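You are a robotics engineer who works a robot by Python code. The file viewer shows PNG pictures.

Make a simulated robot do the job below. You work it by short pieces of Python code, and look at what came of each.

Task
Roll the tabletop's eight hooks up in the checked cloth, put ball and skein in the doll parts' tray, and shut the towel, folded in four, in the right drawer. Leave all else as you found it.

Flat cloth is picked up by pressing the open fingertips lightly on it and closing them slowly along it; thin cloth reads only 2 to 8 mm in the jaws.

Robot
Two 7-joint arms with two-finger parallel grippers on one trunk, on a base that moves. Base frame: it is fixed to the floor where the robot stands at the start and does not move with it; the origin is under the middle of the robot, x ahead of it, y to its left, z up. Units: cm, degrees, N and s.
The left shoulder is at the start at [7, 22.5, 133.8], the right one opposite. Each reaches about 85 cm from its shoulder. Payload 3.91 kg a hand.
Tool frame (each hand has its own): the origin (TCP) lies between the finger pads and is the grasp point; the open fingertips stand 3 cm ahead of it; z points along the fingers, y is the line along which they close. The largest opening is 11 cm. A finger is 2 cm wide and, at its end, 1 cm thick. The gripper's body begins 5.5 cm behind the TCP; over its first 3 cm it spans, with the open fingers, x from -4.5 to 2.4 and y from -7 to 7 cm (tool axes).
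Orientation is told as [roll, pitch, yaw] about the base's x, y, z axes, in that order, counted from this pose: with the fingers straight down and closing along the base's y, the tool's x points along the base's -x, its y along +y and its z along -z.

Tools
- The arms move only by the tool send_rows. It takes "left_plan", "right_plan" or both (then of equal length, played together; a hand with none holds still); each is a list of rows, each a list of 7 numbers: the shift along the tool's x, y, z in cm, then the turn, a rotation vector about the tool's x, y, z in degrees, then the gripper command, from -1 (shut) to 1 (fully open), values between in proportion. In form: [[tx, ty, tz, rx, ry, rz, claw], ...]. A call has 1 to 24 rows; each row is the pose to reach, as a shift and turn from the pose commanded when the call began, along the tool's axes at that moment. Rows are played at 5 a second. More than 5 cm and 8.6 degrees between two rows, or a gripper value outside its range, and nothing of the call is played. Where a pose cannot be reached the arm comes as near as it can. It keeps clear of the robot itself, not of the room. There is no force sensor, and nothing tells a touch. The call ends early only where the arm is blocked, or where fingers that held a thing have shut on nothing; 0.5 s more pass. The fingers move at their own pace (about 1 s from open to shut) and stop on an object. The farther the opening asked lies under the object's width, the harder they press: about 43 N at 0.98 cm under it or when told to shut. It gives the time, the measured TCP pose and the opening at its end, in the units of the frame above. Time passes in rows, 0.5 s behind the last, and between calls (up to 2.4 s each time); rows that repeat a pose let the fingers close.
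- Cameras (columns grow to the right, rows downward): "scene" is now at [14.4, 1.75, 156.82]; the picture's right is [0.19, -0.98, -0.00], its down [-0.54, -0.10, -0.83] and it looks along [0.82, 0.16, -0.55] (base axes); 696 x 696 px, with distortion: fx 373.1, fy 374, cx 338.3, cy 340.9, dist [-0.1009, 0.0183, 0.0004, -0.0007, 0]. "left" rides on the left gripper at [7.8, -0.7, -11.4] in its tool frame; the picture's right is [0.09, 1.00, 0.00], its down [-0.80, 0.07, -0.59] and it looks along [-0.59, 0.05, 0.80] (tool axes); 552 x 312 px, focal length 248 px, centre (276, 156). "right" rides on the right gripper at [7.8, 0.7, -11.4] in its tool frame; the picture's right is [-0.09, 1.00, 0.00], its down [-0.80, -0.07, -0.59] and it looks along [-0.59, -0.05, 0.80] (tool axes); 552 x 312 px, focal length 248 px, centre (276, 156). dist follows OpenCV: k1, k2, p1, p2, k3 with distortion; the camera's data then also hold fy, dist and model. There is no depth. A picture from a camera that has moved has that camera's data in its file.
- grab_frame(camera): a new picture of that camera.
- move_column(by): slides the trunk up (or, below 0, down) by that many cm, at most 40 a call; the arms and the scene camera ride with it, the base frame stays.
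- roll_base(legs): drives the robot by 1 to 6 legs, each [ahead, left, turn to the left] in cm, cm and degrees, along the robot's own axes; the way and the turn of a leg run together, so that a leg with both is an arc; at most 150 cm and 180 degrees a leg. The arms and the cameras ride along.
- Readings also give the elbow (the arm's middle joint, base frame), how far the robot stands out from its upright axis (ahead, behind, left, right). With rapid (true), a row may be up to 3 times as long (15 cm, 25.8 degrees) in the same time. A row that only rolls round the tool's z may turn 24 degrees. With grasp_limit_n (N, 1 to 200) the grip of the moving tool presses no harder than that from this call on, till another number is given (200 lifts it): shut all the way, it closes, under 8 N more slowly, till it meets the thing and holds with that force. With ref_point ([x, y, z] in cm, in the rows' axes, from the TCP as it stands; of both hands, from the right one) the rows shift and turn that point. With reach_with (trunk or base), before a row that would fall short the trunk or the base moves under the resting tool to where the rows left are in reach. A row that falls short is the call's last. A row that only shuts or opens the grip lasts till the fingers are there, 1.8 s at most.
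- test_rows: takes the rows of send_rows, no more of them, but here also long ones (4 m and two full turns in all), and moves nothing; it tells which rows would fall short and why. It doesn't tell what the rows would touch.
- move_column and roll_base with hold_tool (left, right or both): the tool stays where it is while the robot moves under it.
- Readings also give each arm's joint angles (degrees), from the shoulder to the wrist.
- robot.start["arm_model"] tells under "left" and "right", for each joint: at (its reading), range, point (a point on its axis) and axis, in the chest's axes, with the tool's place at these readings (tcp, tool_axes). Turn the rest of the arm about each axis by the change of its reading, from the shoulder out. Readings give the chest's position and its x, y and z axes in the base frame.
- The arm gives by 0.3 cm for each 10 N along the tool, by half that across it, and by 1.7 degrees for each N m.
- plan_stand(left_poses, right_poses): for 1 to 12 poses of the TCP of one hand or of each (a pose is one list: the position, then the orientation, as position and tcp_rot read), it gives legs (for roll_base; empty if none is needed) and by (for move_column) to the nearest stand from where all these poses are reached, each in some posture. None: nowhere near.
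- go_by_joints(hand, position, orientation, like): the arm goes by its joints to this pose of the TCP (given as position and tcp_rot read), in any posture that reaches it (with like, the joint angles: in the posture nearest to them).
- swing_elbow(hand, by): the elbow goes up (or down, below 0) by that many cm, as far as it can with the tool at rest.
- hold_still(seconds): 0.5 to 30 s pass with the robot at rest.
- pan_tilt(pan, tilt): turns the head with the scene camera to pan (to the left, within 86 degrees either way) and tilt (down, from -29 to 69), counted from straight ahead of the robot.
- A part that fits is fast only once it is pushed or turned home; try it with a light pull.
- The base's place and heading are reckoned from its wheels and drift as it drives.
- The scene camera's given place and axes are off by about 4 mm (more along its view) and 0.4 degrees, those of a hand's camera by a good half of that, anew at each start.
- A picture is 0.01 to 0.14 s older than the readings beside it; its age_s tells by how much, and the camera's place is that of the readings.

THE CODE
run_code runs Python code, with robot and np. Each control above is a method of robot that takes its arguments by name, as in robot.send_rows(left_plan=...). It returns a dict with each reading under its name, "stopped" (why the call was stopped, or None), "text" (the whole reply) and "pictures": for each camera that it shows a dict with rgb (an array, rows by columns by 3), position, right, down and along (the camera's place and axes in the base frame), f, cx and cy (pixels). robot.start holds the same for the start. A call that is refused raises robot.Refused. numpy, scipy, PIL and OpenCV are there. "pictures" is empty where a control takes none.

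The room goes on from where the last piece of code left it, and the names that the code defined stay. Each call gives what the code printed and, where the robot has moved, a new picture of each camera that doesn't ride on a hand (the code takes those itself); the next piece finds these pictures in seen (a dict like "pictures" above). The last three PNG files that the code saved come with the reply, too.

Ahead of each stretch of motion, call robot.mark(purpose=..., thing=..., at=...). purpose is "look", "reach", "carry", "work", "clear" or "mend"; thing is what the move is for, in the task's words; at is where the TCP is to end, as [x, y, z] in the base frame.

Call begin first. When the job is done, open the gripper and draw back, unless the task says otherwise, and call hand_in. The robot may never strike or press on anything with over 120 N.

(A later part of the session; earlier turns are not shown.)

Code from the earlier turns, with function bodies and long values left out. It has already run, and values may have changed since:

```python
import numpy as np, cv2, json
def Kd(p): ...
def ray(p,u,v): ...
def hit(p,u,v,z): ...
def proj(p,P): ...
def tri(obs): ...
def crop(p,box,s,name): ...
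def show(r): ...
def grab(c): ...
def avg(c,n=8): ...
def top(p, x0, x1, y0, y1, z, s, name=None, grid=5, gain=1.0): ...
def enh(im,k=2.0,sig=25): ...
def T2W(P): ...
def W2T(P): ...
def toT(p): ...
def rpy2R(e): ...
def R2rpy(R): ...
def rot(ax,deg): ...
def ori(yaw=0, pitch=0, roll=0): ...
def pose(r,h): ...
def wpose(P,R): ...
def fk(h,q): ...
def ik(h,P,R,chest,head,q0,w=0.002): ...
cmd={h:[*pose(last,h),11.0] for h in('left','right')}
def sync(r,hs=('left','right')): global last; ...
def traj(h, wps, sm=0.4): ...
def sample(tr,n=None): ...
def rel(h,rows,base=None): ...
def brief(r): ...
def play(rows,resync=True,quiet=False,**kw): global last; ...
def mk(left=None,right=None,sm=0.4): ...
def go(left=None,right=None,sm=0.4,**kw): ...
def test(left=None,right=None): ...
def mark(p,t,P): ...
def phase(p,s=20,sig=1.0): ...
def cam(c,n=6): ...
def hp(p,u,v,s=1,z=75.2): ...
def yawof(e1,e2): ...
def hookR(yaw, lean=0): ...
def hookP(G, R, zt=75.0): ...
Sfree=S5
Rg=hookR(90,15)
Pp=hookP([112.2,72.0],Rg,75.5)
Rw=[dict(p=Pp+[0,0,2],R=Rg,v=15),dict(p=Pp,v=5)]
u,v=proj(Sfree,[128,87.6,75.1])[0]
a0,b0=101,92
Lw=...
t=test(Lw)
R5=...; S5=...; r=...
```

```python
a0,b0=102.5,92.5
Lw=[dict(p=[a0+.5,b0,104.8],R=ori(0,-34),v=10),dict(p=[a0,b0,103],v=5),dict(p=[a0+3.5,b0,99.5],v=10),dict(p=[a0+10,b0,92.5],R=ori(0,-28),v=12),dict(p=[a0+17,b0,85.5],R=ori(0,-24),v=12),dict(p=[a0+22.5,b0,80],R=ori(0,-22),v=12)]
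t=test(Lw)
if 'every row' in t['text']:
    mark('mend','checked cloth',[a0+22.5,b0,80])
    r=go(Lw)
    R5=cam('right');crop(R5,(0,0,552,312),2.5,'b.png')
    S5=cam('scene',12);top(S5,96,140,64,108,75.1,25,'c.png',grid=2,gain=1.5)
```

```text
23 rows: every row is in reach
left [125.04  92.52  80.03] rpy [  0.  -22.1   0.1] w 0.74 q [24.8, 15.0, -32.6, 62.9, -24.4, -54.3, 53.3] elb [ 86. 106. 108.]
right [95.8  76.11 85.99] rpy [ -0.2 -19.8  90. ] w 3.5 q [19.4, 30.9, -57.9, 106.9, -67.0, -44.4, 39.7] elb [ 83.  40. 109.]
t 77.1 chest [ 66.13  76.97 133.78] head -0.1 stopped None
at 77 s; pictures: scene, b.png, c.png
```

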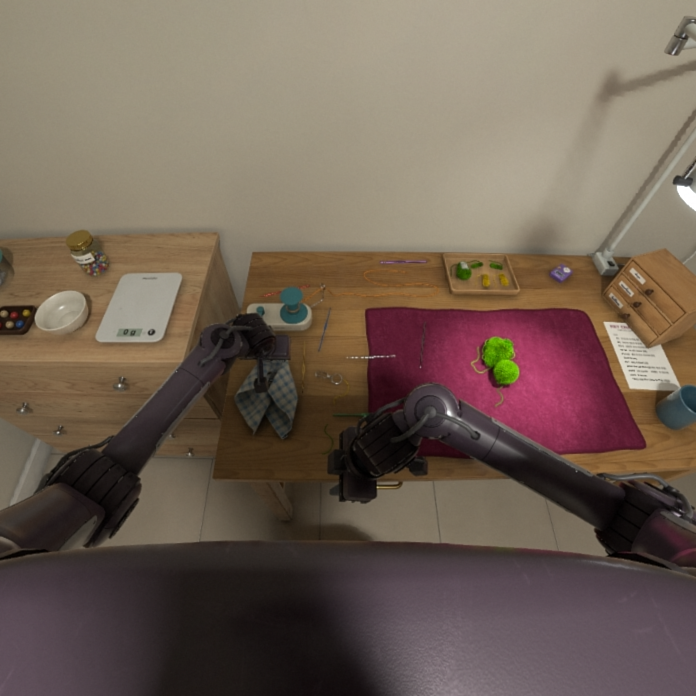

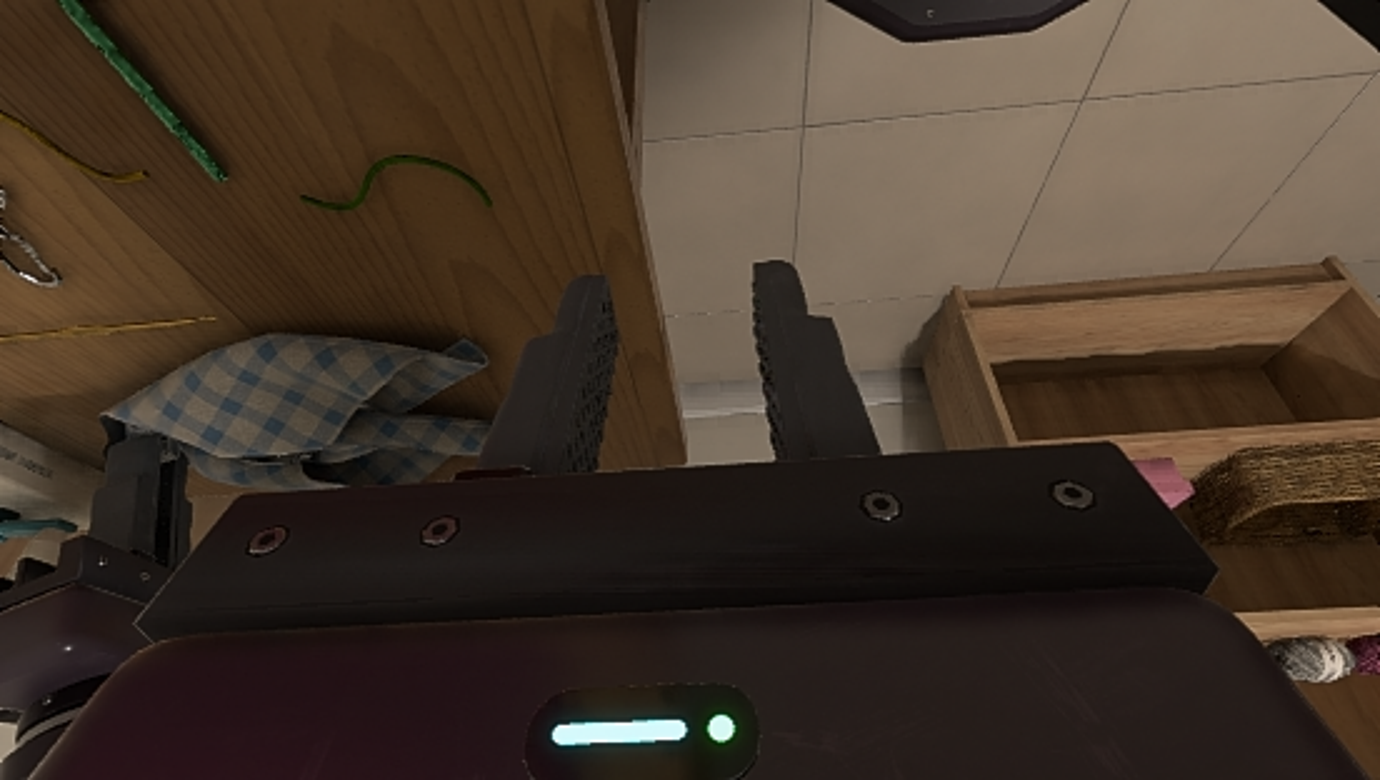

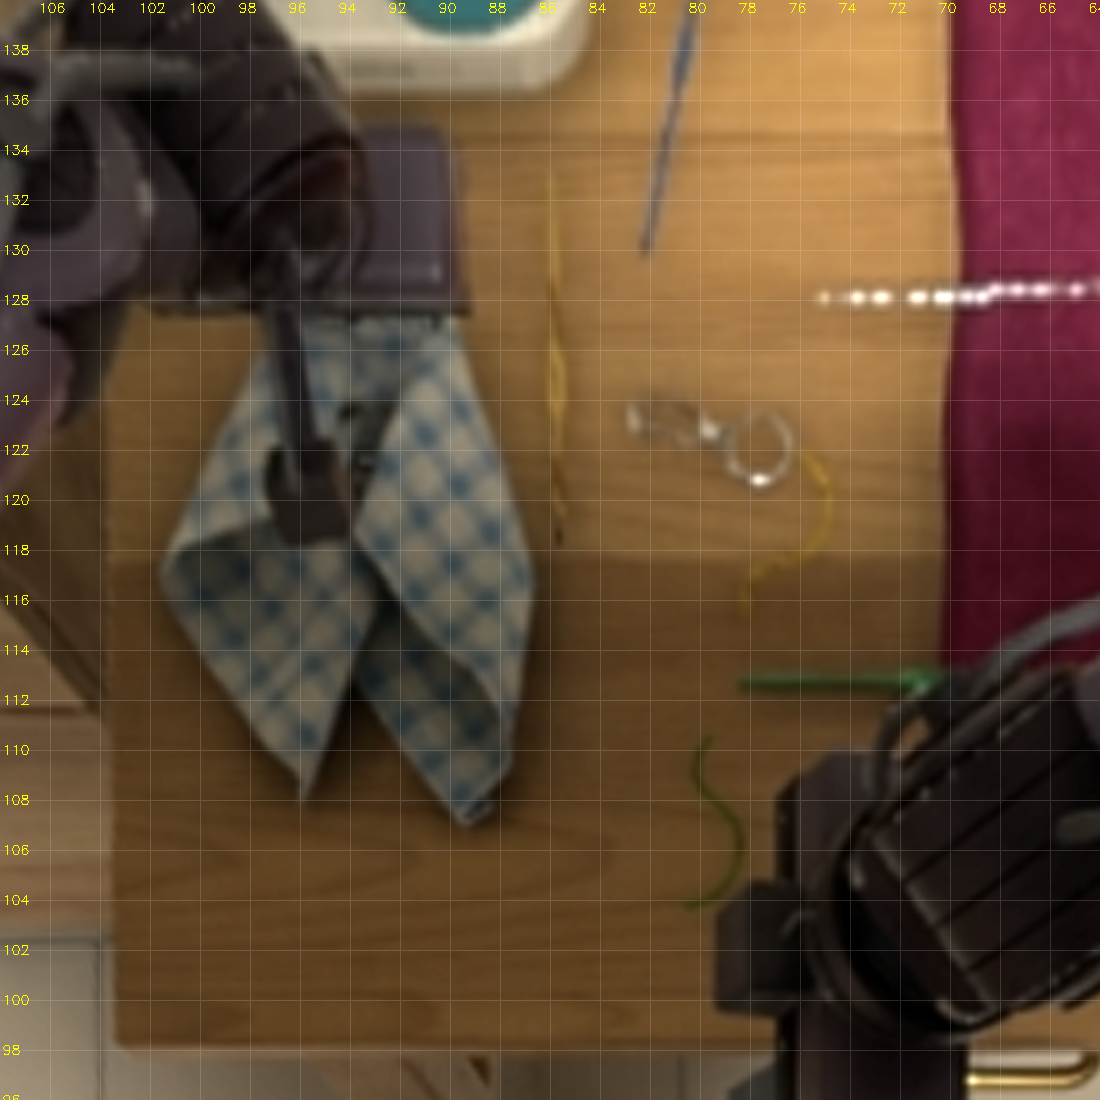

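```python
mark('mend','checked cloth',[109,95.5,83])
r=go([dict(g=2.6,T=.2),dict(T=.2)],sm=0,quiet=True)
P0=cmd['left'][0]
r=go([dict(p=P0+[0,0,5],v=12),dict(p=[109.5,95.6,83.5],R=ori(0),g=4.5,v=18)],[dict(p=[106,76,85],R=ori(20),g=4.5)])
L5=cam('left');top(L5,100,124,82,104,75.3,40,'a.png',grid=1,gain=1.8)
R5=cam('right');crop(R5,(0,0,552,312),2.5,'b.png');crop(L5,(0,0,552,312),2.5,'c.png')
```

```text
left [109.42  95.67  83.44] rpy [ 0.2  0.  -0.1] w 4.46 q [4.2, -0.7, 5.4, 86.8, -64.6, -91.4, 59.0] elb [ 77.  99. 104.]
right [105.97  75.99  85.04] rpy [ 0.2 -0.2 20. ] w 4.5 q [43.8, 13.4, -70.2, 78.1, -83.9, -44.7, 124.1] elb [ 94.  49. 113.]
t 81.0 chest [ 66.16  77.   133.78] head -0.1 stopped None
at 81 s; pictures: scene, a.png, b.png, c.png
```

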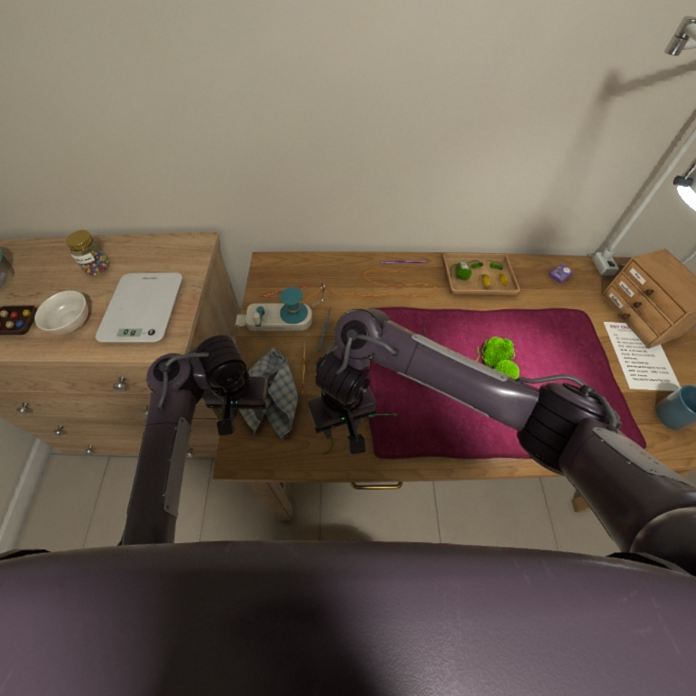

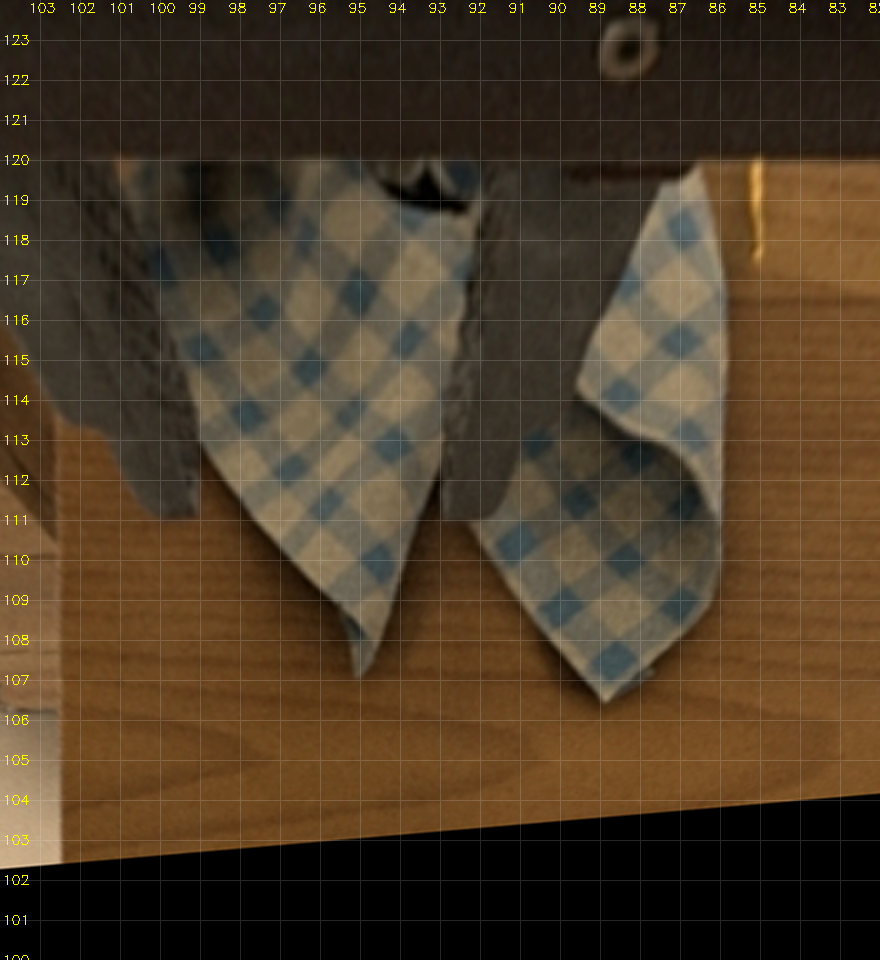

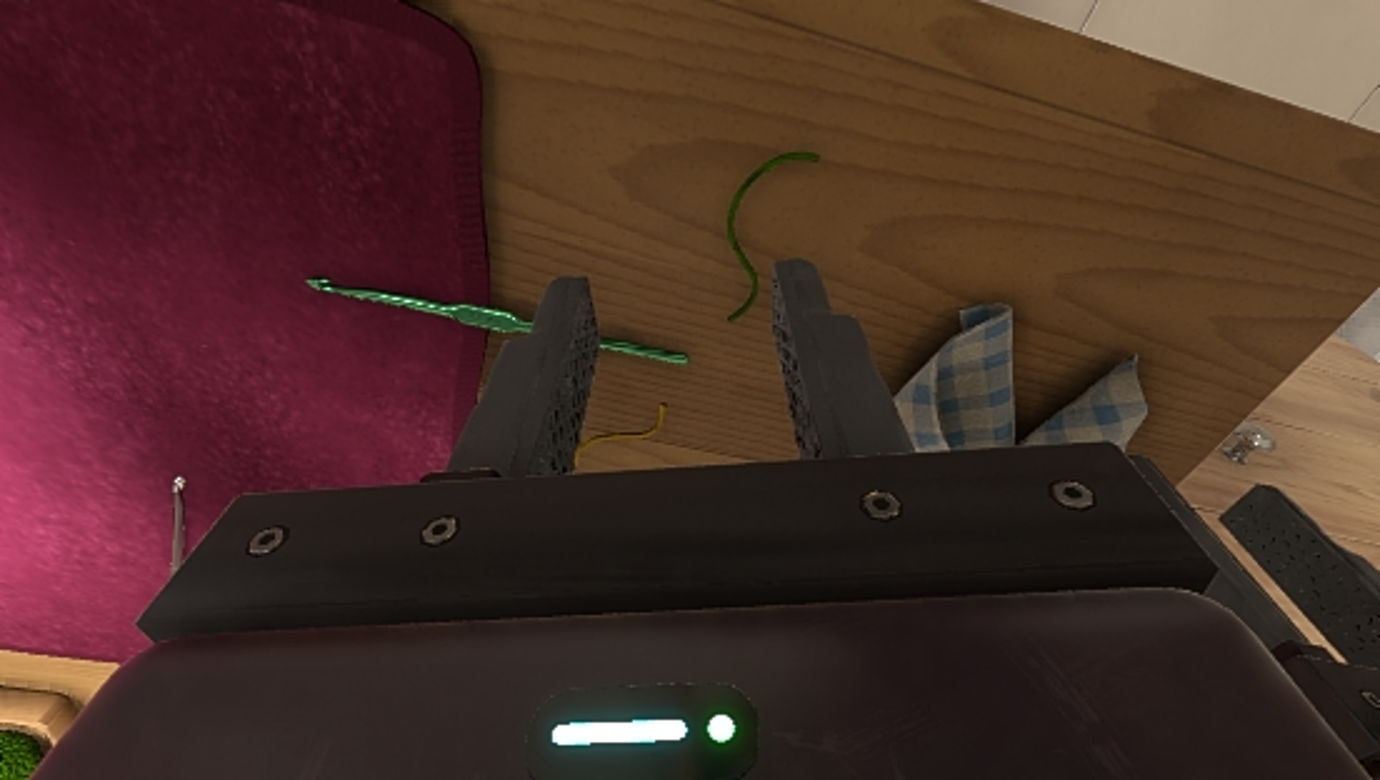

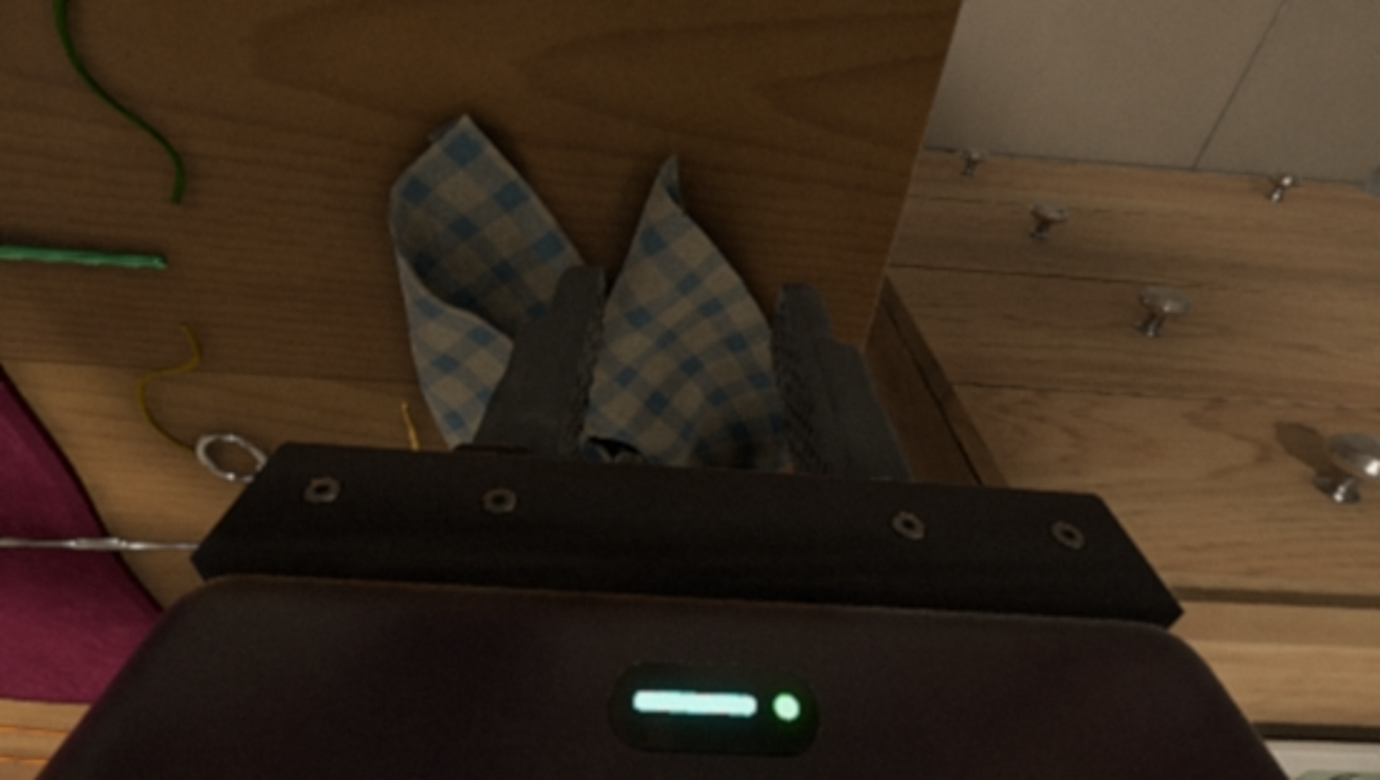

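```python
def grip(gs,hs=('left',),extra=1,**kw):
    rows={h:[(cmd[h][0],cmd[h][1],g) for g in list(gs)+[gs[-1]]*extra] for h in hs}
    return play(rows,resync=False,**kw)
mark('mend','checked cloth',[109.2,95.1,78])
r=go([dict(p=[109.2,95.1,79.2],R=ori(0),g=4.2,v=12),dict(p=[109.2,95.1,77.95],v=4)],resync=False,quiet=True);print(pose(r,'left')[0])
r=grip([2.8,1.5,0])
L5=cam('left');crop(L5,(130,0,430,190),4,'a.png')
```

```text
[109.28  95.    78.01]
left [109.23  95.03  78.06] rpy [-0.3  0.1  0. ] w 0.25 q [5.5, 9.4, -8.4, 78.3, -53.7, -77.2, 60.5] elb [ 77. 104. 104.]
right [105.97  75.99  85.03] rpy [ 0.2 -0.2 20.1] w 4.5 q [43.8, 13.5, -70.2, 78.2, -83.9, -44.8, 123.9] elb [ 94.  49. 113.]
t 98.5 chest [ 66.16  77.02 133.78] head -0.1 stopped None
at 99 s; pictures: scene, a.png
```

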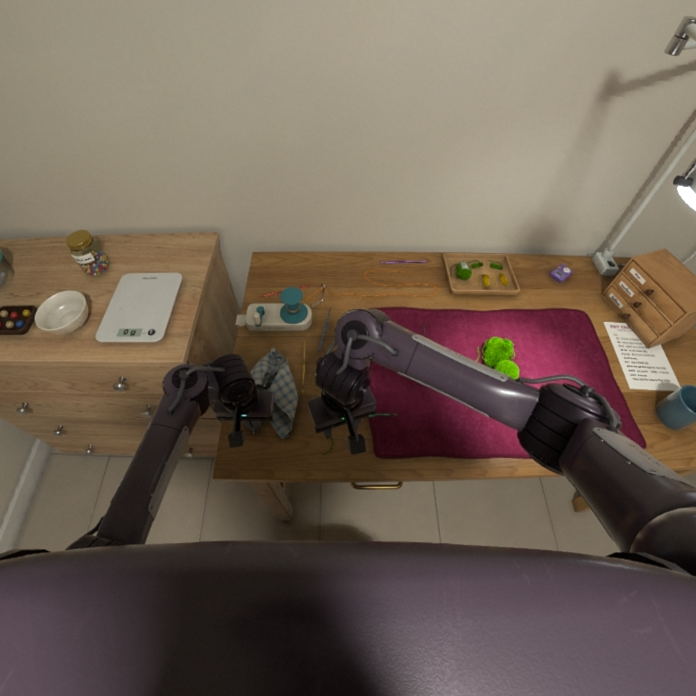

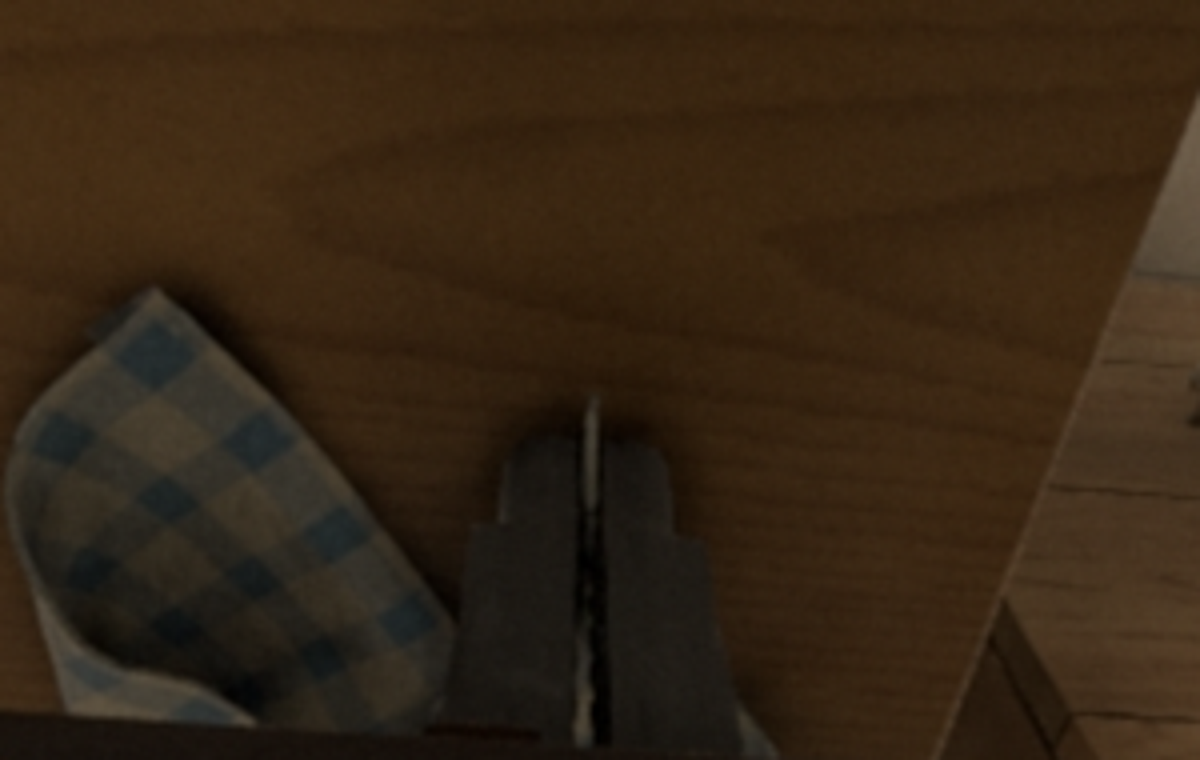

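```python
print(hit(S5,205,360,83.3))
Lw=[dict(p=[109.5,96.5,80.5],v=10),dict(p=[112,106,81.5],R=ori(-30),v=12)]
Rw=[dict(p=[107,79,84.5],R=ori(20),T=.4),dict(p=[108,87.8,83],R=ori(20),g=4.2,v=12)]
t=test(Lw,Rw)
if 'every row' in t['text']:
    mark('mend','checked cloth',[108,87.8,83])
    r=go(Lw,Rw)
    R5=cam('right');top(R5,100,124,80,104,75.3,40,'a.png',grid=1,gain=1.8);crop(R5,(0,0,552,312),2.5,'b.png')
```

```text
[121.99 107.05  83.3 ]
8 rows: every row is in reach
left [112.04 105.9   81.49] rpy [ -0.1   0.2 -29.6] w 0.25 q [11.4, 11.6, 9.4, 73.6, -71.8, -80.2, 30.2] elb [ 80. 106. 106.]
right [108.06  87.77  82.92] rpy [-0.1  0.  20. ] w 4.19 q [51.9, -10.3, -80.9, 47.4, -72.4, -37.4, 118.7] elb [ 96.  62. 116.]
t 101.3 chest [ 66.19  77.16 133.81] head -0.1 stopped None
at 101 s; pictures: scene, a.png, b.png
```

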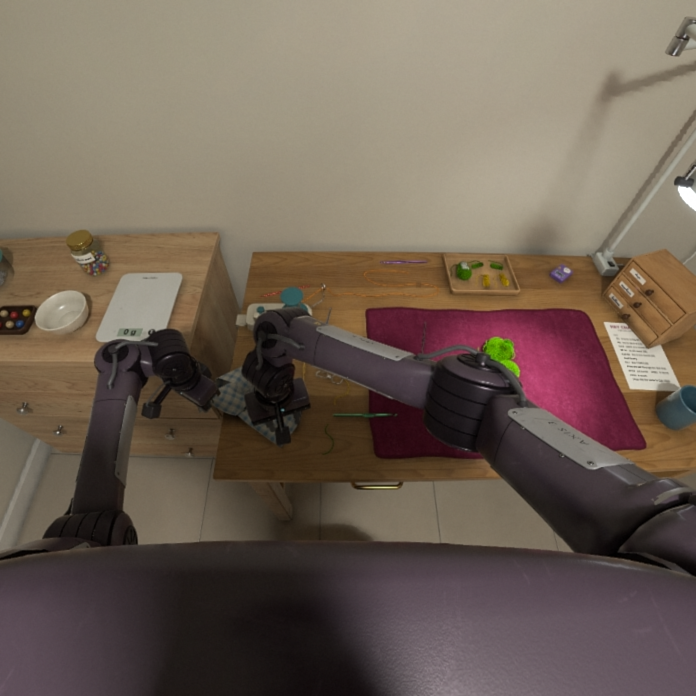

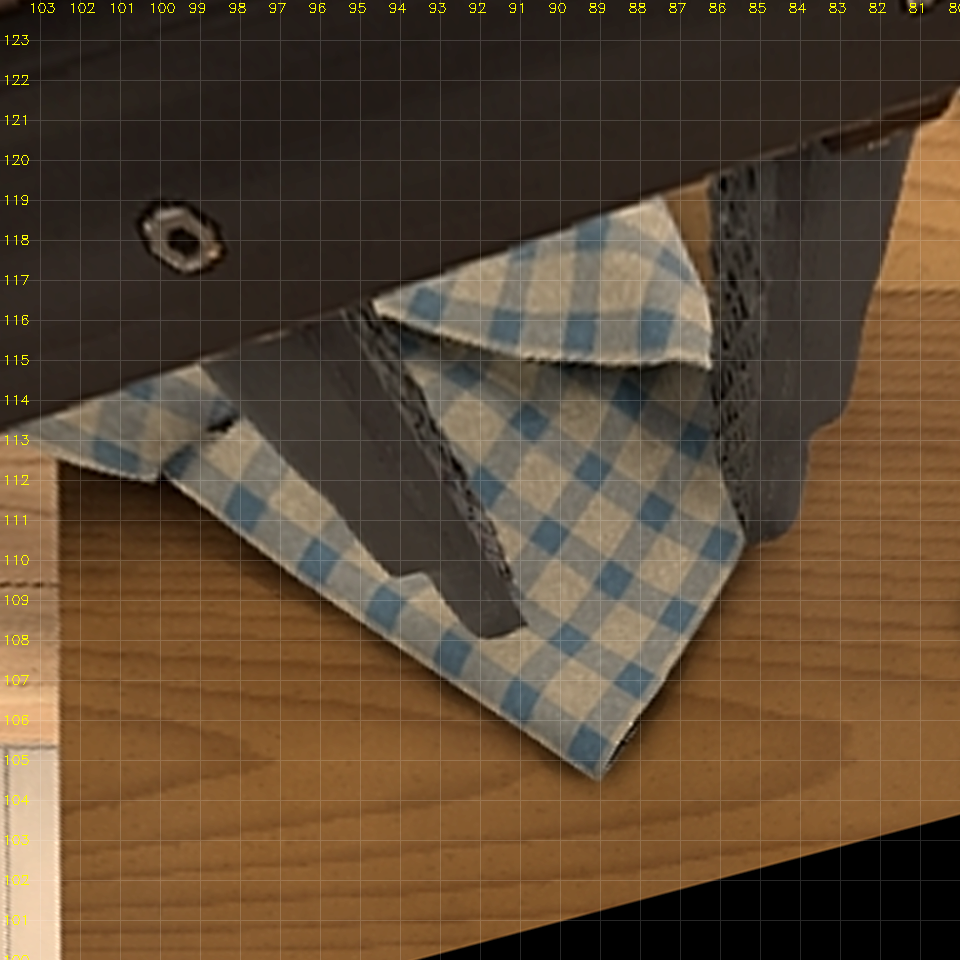

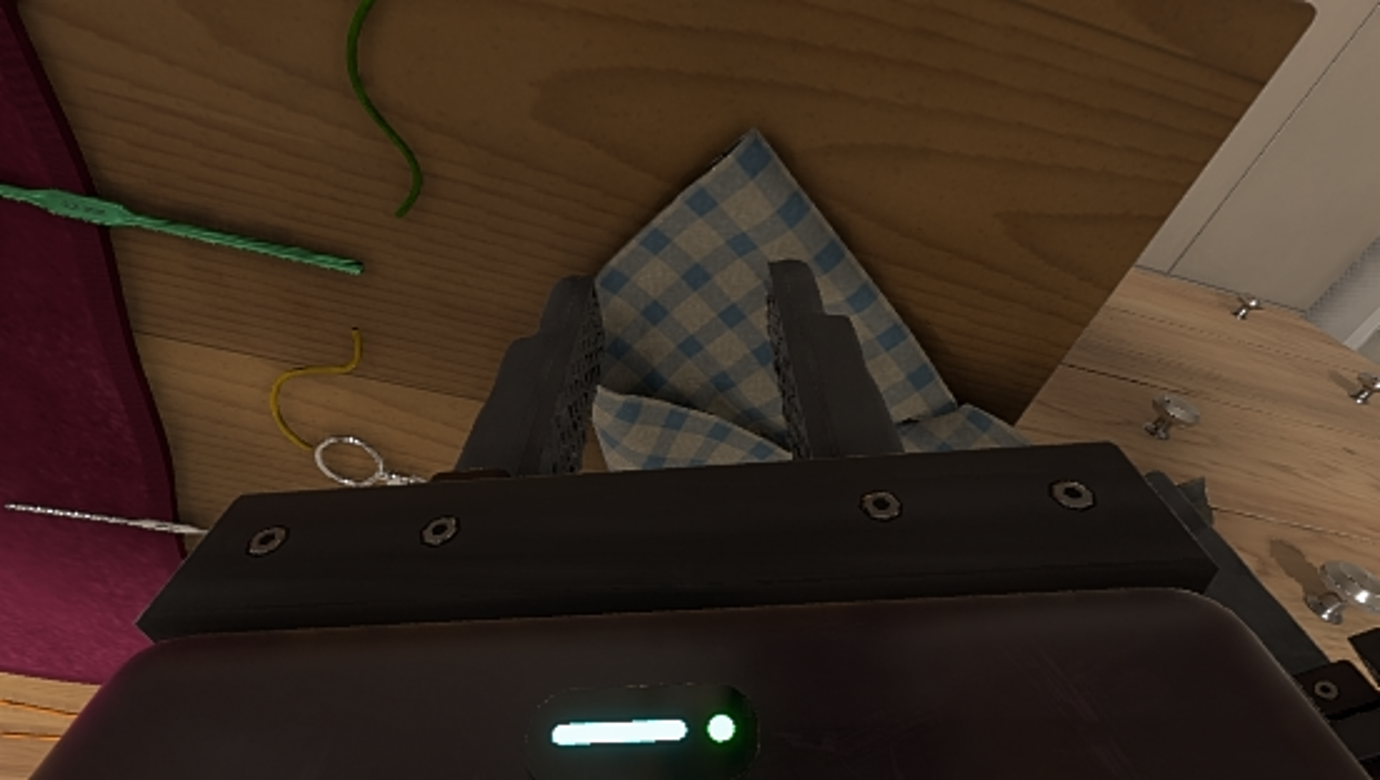

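```python
mark('mend','checked cloth',[106.8,89.4,78])
r=go(None,[dict(p=[106.8,89.4,79.4],R=ori(12),g=3.6,v=10),dict(p=[106.8,89.4,78.0],v=4)],resync=False,quiet=True);print(pose(r,'right')[0])
r=grip([2.4,1.3,0],hs=('right',))
R5=cam('right');crop(R5,(130,0,430,190),4,'a.png')
```

```text
[106.91  89.26  79.42]
left [112.03 105.91  81.48] rpy [ -0.2   0.2 -29.6] w 0.25 q [11.4, 11.6, 9.3, 73.6, -71.8, -80.2, 30.2] elb [ 80. 106. 106.]
right [106.98  89.25  79.47] rpy [-0.1  0.1 12.9] w 0.0 q [48.5, -14.8, -81.7, 38.6, -65.3, -38.1, 119.0] elb [ 94.  64. 115.]
t 104.2 chest [ 66.18  77.18 133.81] head -0.1 stopped None
at 104 s; pictures: scene, a.png
```

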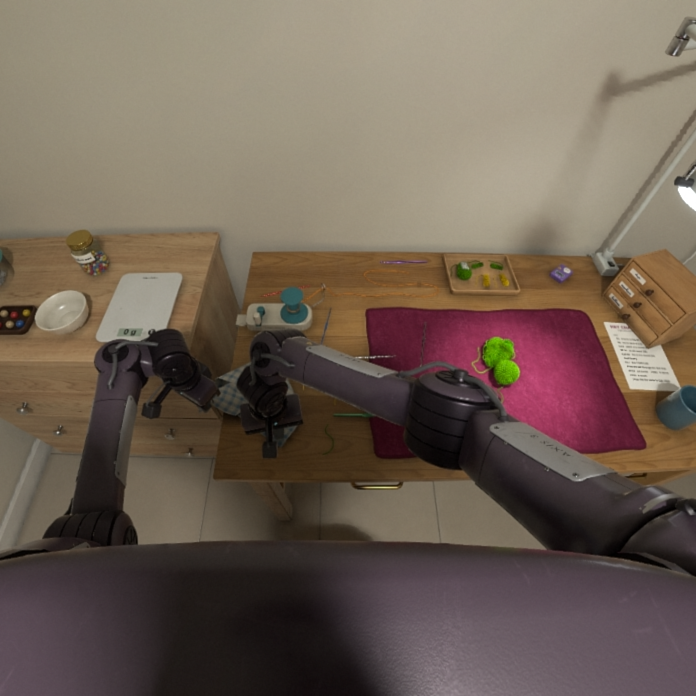

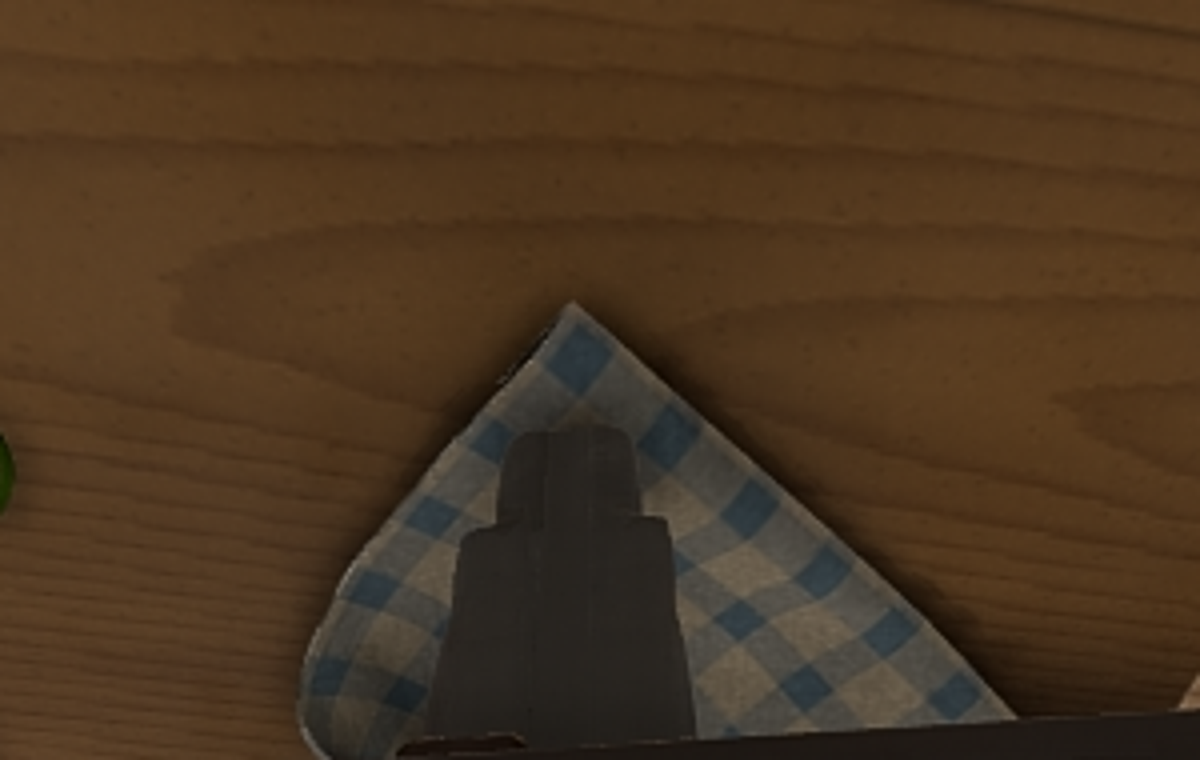

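```python
print(r['text'][:300]);sync(r,['right'])
t=test(None,[dict(p=[106.8,89.4,78.0],R=ori(12),g=3.6,v=4)])
t=test(None,[dict(p=[106.8,89.0,78.1],R=ori(12,-8),g=3.6,v=4)])
t=test(None,[dict(p=[106.8,89.0,78.1],R=ori(60,0,8),g=3.6,v=4)])
```

```text
t: 104.2
left_position: [101.36, 116.16, 81.48]
left_tcp_rot: [-0.2, 0.2, -24.1]
left_width: 0.25
left_joint angles: [11.4, 11.6, 9.3, 73.6, -71.8, -80.2, 30.2]
left_elbow: [69.9, 113.0, 105.5]
right_position: [97.93, 99.09, 79.47]
right_tcp_rot: [-0.1, 0.1, 18.4]
right_width: 0.0
right_joint angles
4 rows: right hand would fall short: row 2, 3, 4 (row 2: the arm would meet the robot's body; short by 0.7 cm and 0.0 degrees; the last pose is in reach with the trunk moved by -5.0 cm; with reach_with the robot looks for a place from which the rows are in reach)
4 rows: every row is in reach
8 rows: every row is in reach
at 104 s; pictures: scene
```

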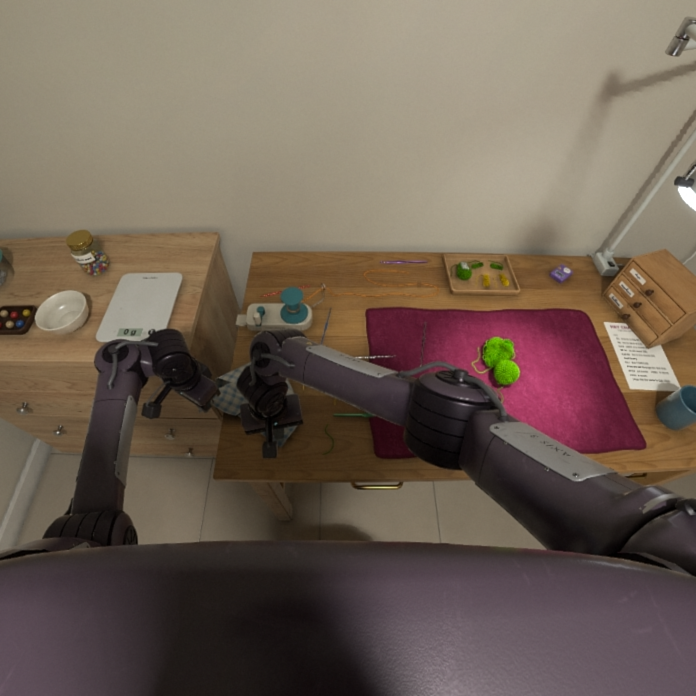

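```python
class Short(Exception): pass
def check(rows):
    n=len(next(iter(rows.values())));idx=np.unique(np.linspace(0,n-1,min(n,24)).round().astype(int))
    r=robot.test_rows(**{h+'_plan':rel(h,[rw[i] for i in idx]) for h,rw in rows.items()})
    if 'every row' not in r['text']: raise Short(r['text'])
def go(left=None,right=None,sm=0.4,**kw):
    rows=mk(left,right,sm);check(rows);return play(rows,**kw)
Rg=hookR(12,8);Pg=hookP([106.8,89.4],Rg,75.0);print(Pg)
mark('mend','checked cloth',Pg)
r=go(None,[dict(p=Pg+[0,0,1.7],R=Rg,g=3.6,T=.8),dict(p=Pg,v=3)],resync=False,quiet=True);print(pose(r,'right')[0],r['right_width'])
r=grip([2.4,1.3,0],hs=('right',))
R5=cam('right');crop(R5,(130,0,430,190),4,'a.png')
```

```text
[106.68  89.37  78.1 ]
[106.65  89.37  78.21] 3.53
left [112.03 105.9   81.49] rpy [ -0.1   0.2 -29.6] w 0.25 q [11.5, 11.6, 9.3, 73.5, -71.8, -80.2, 30.2] elb [ 80. 106. 106.]
right [106.65  89.37  78.21] rpy [-0.1 -7.8 12. ] w 0.31 q [46.0, -9.6, -86.6, 49.1, -56.5, -42.9, 121.1] elb [ 94.  61. 114.]
t 112.9 chest [ 66.14  77.16 133.81] head -0.1 stopped None
at 113 s; pictures: scene, a.png
```

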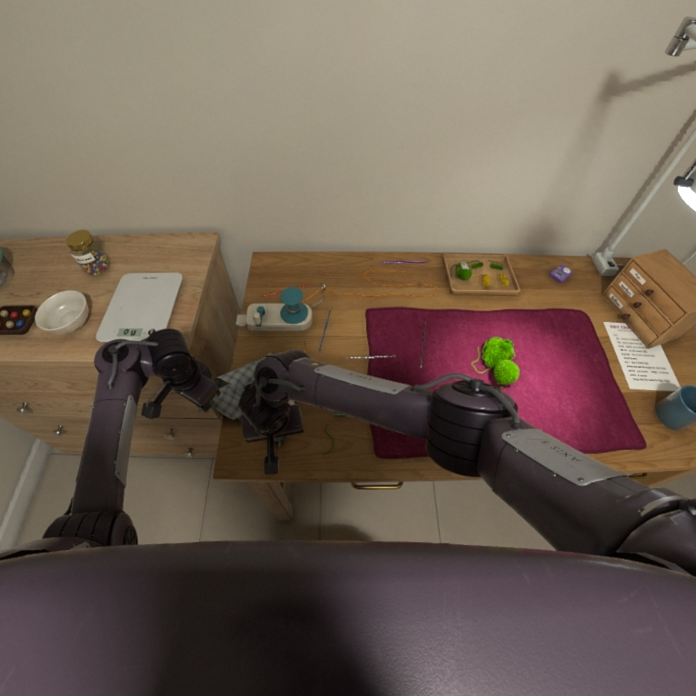

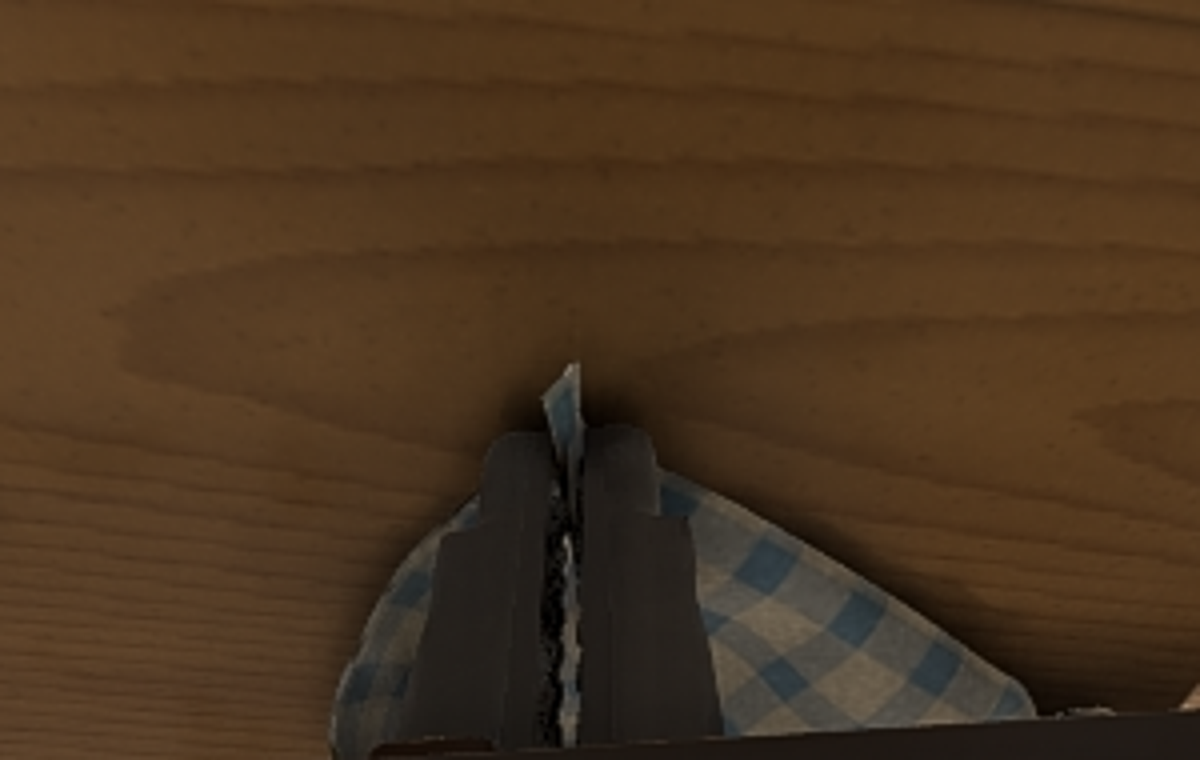

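```python
Lw=[dict(p=[112,105,86],R=ori(-30,-5),T=.6),dict(p=[116,103,97],R=ori(-35,-22),T=.9),dict(p=[120,102,105],R=ori(-35,-32),T=.8)]
Rw=[dict(p=[108,88.5,85],R=ori(18,-10),T=.6),dict(p=[115,84,97],R=ori(30,-22),T=.9),dict(p=[120,81,105],R=ori(35,-32),T=.8)]
mark('mend','checked cloth',[120,91.5,105])
r=go(Lw,Rw)
L5=cam('left');crop(L5,(0,0,552,312),2.5,'a.png')
R5=cam('right');crop(R5,(0,0,552,312),2.5,'b.png')
S5=cam('scene',8);crop(S5,(150,230,420,500),5,'c.png')
```

```text
left [119.88 102.04 105.01] rpy [ 19.5 -26.  -39.9] w 0.25 q [14.1, -10.4, 22.6, 111.4, -62.8, -91.8, 2.7] elb [ 82.  95. 106.]
right [119.97  80.96 105.07] rpy [-19.6 -25.7  39.3] w 0.31 q [91.1, 6.9, -100.7, 88.0, -74.0, -30.2, 135.0] elb [103.  53. 134.]
t 116.1 chest [ 66.22  77.06 133.8 ] head -0.1 stopped None
at 118 s; pictures: scene, a.png, b.png, c.png
```

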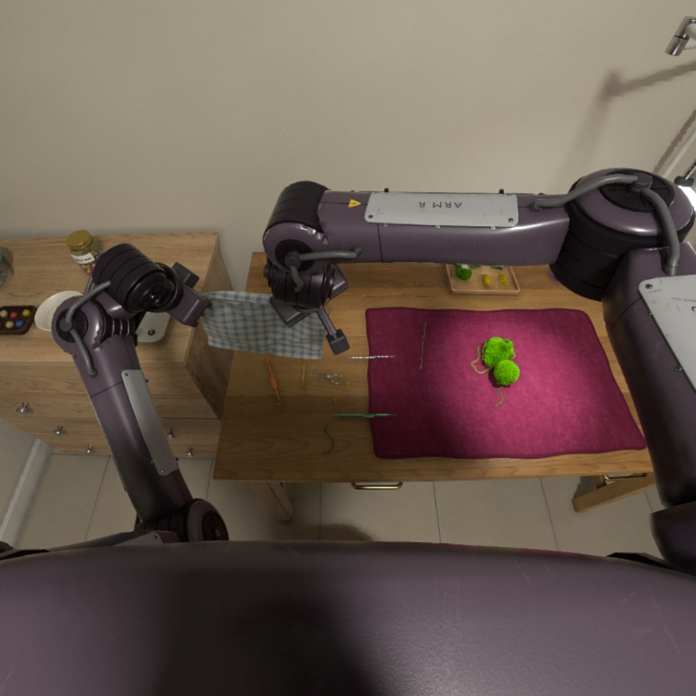

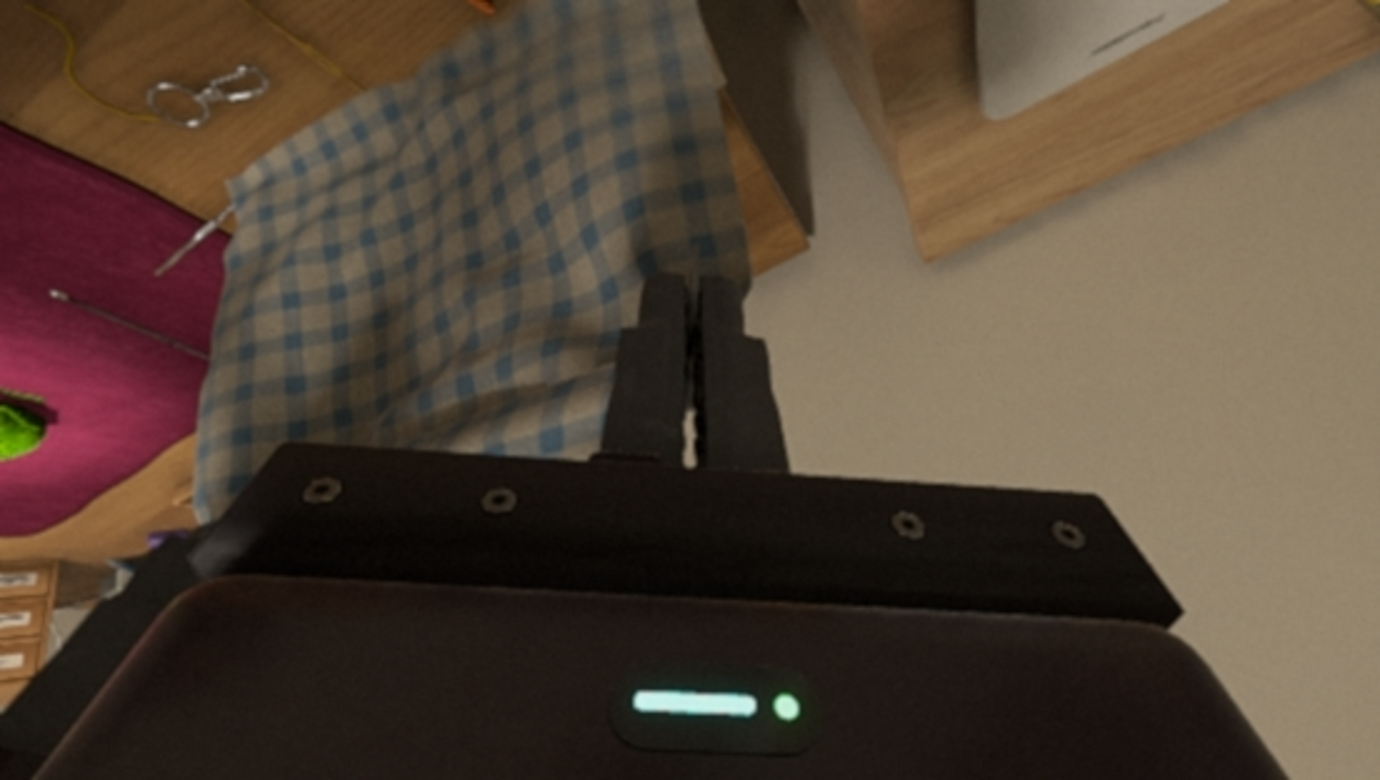

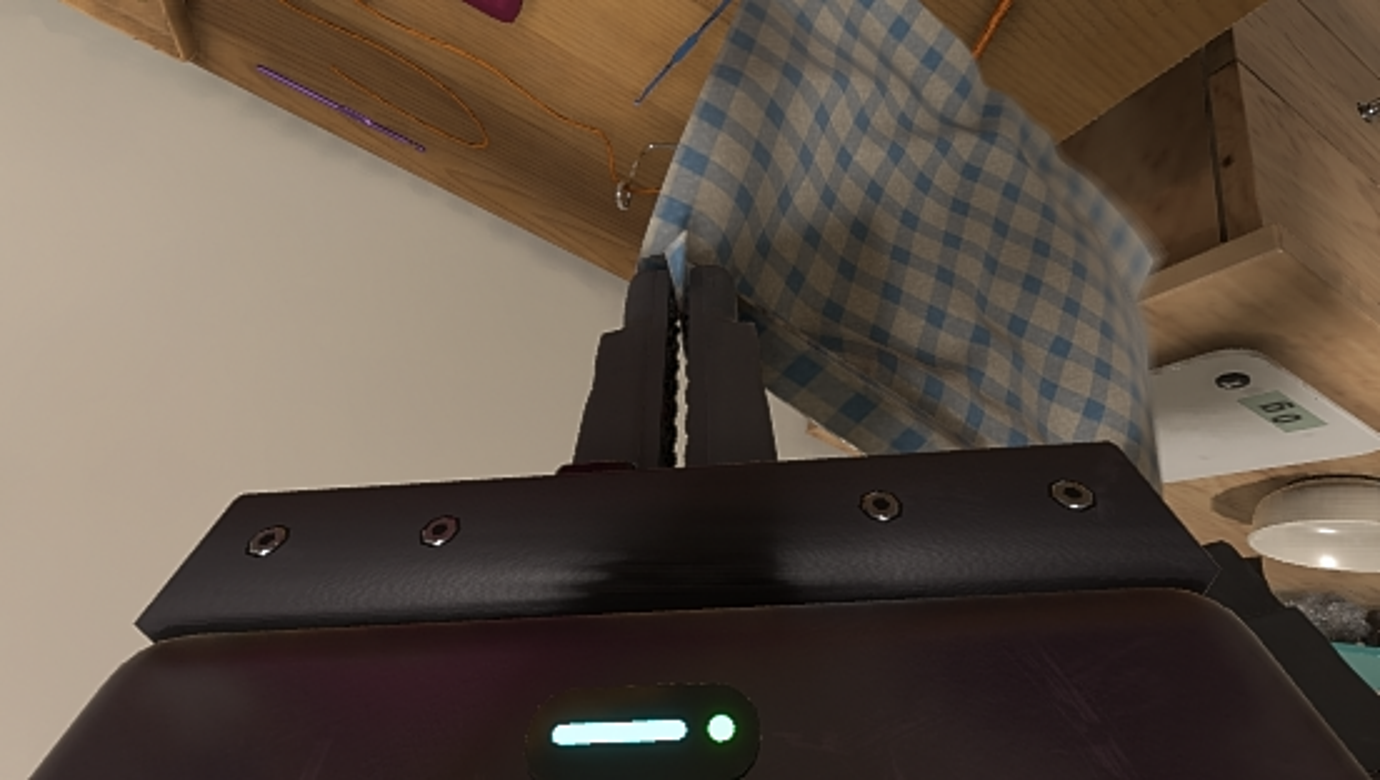

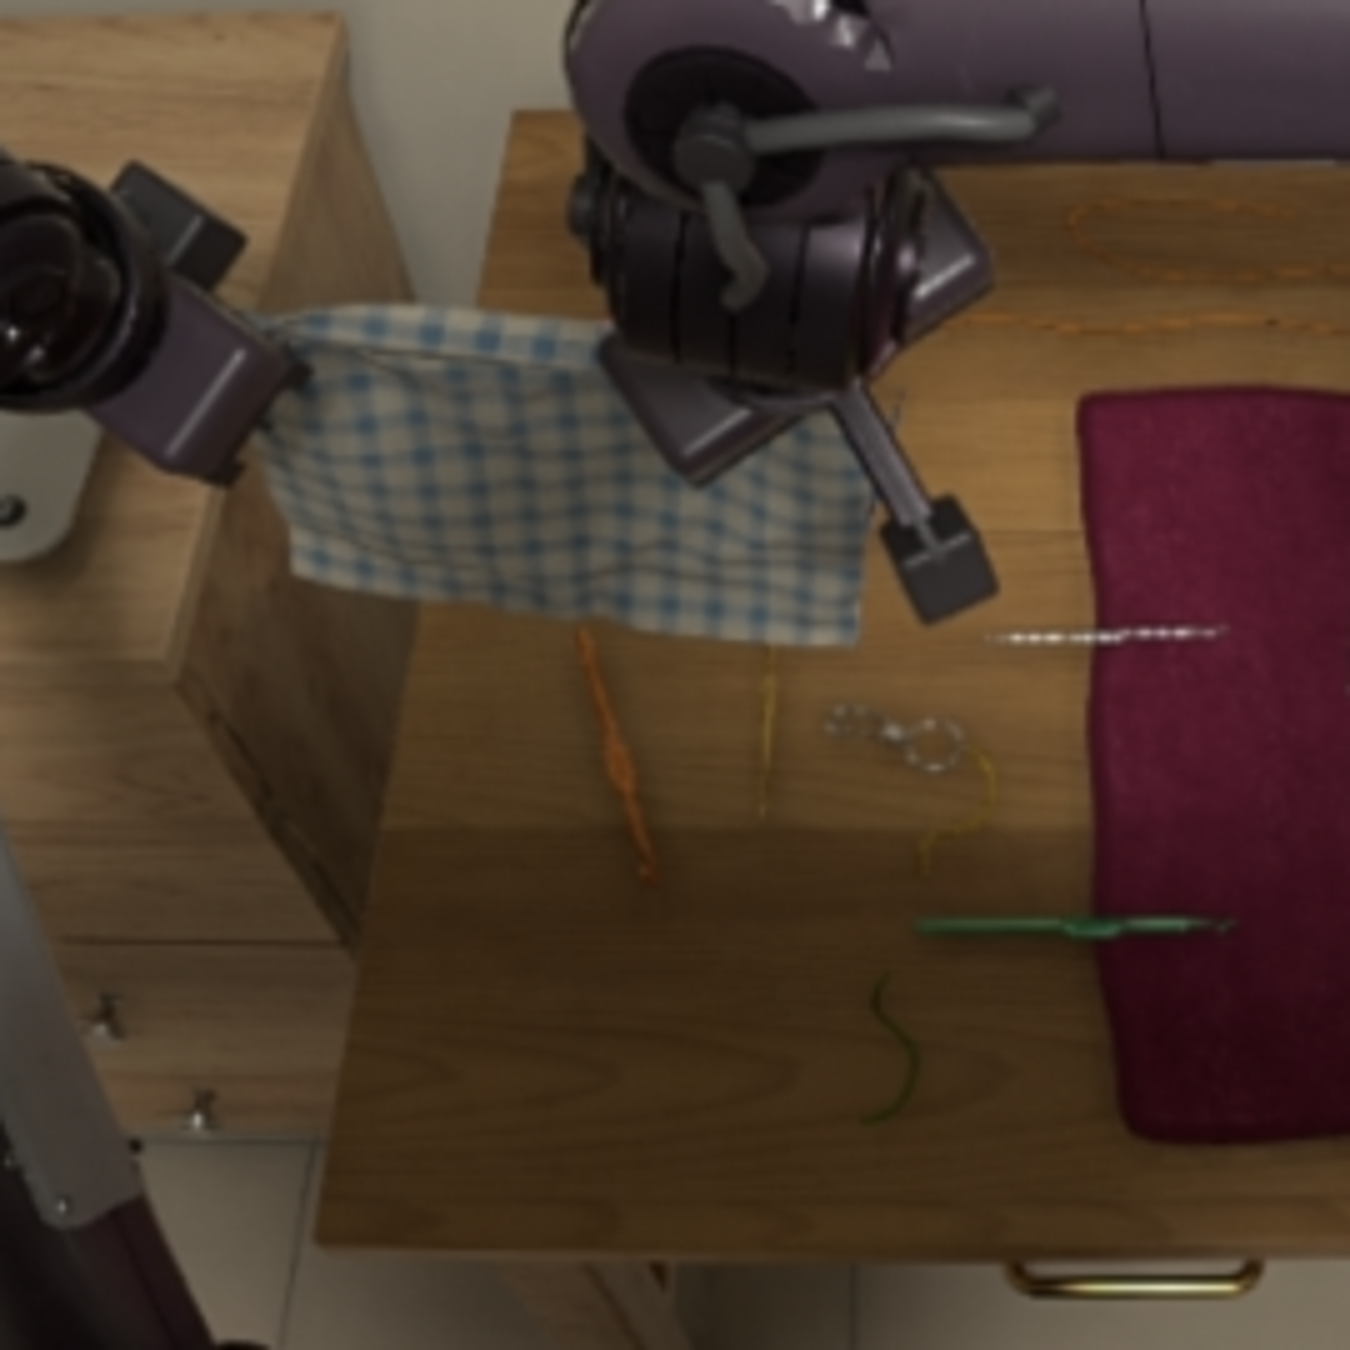

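```python
L5=cam('left',1);R5=cam('right',1);S5=cam('scene',1)
crop(L5,(0,0,552,312),2.5,'a.png');crop(R5,(0,0,552,312),2.5,'b.png');crop(S5,(150,230,420,500),5,'c.png')
print(tri([(S5,150+857/5,230+645/5),(L5,228/2.5,182/2.5)]))
print(tri([(S5,150+293/5,230+573/5),(R5,1158/2.5,262/2.5)]))
```

```text
(array([122.15,  80.95,  83.52]), [0.1337996860205586, 0.13379968602054731])
(array([124.64, 106.25,  85.08]), [0.29925900419384965, 0.2992590041938587])
at 118 s; pictures: a.png, b.png, c.png
```

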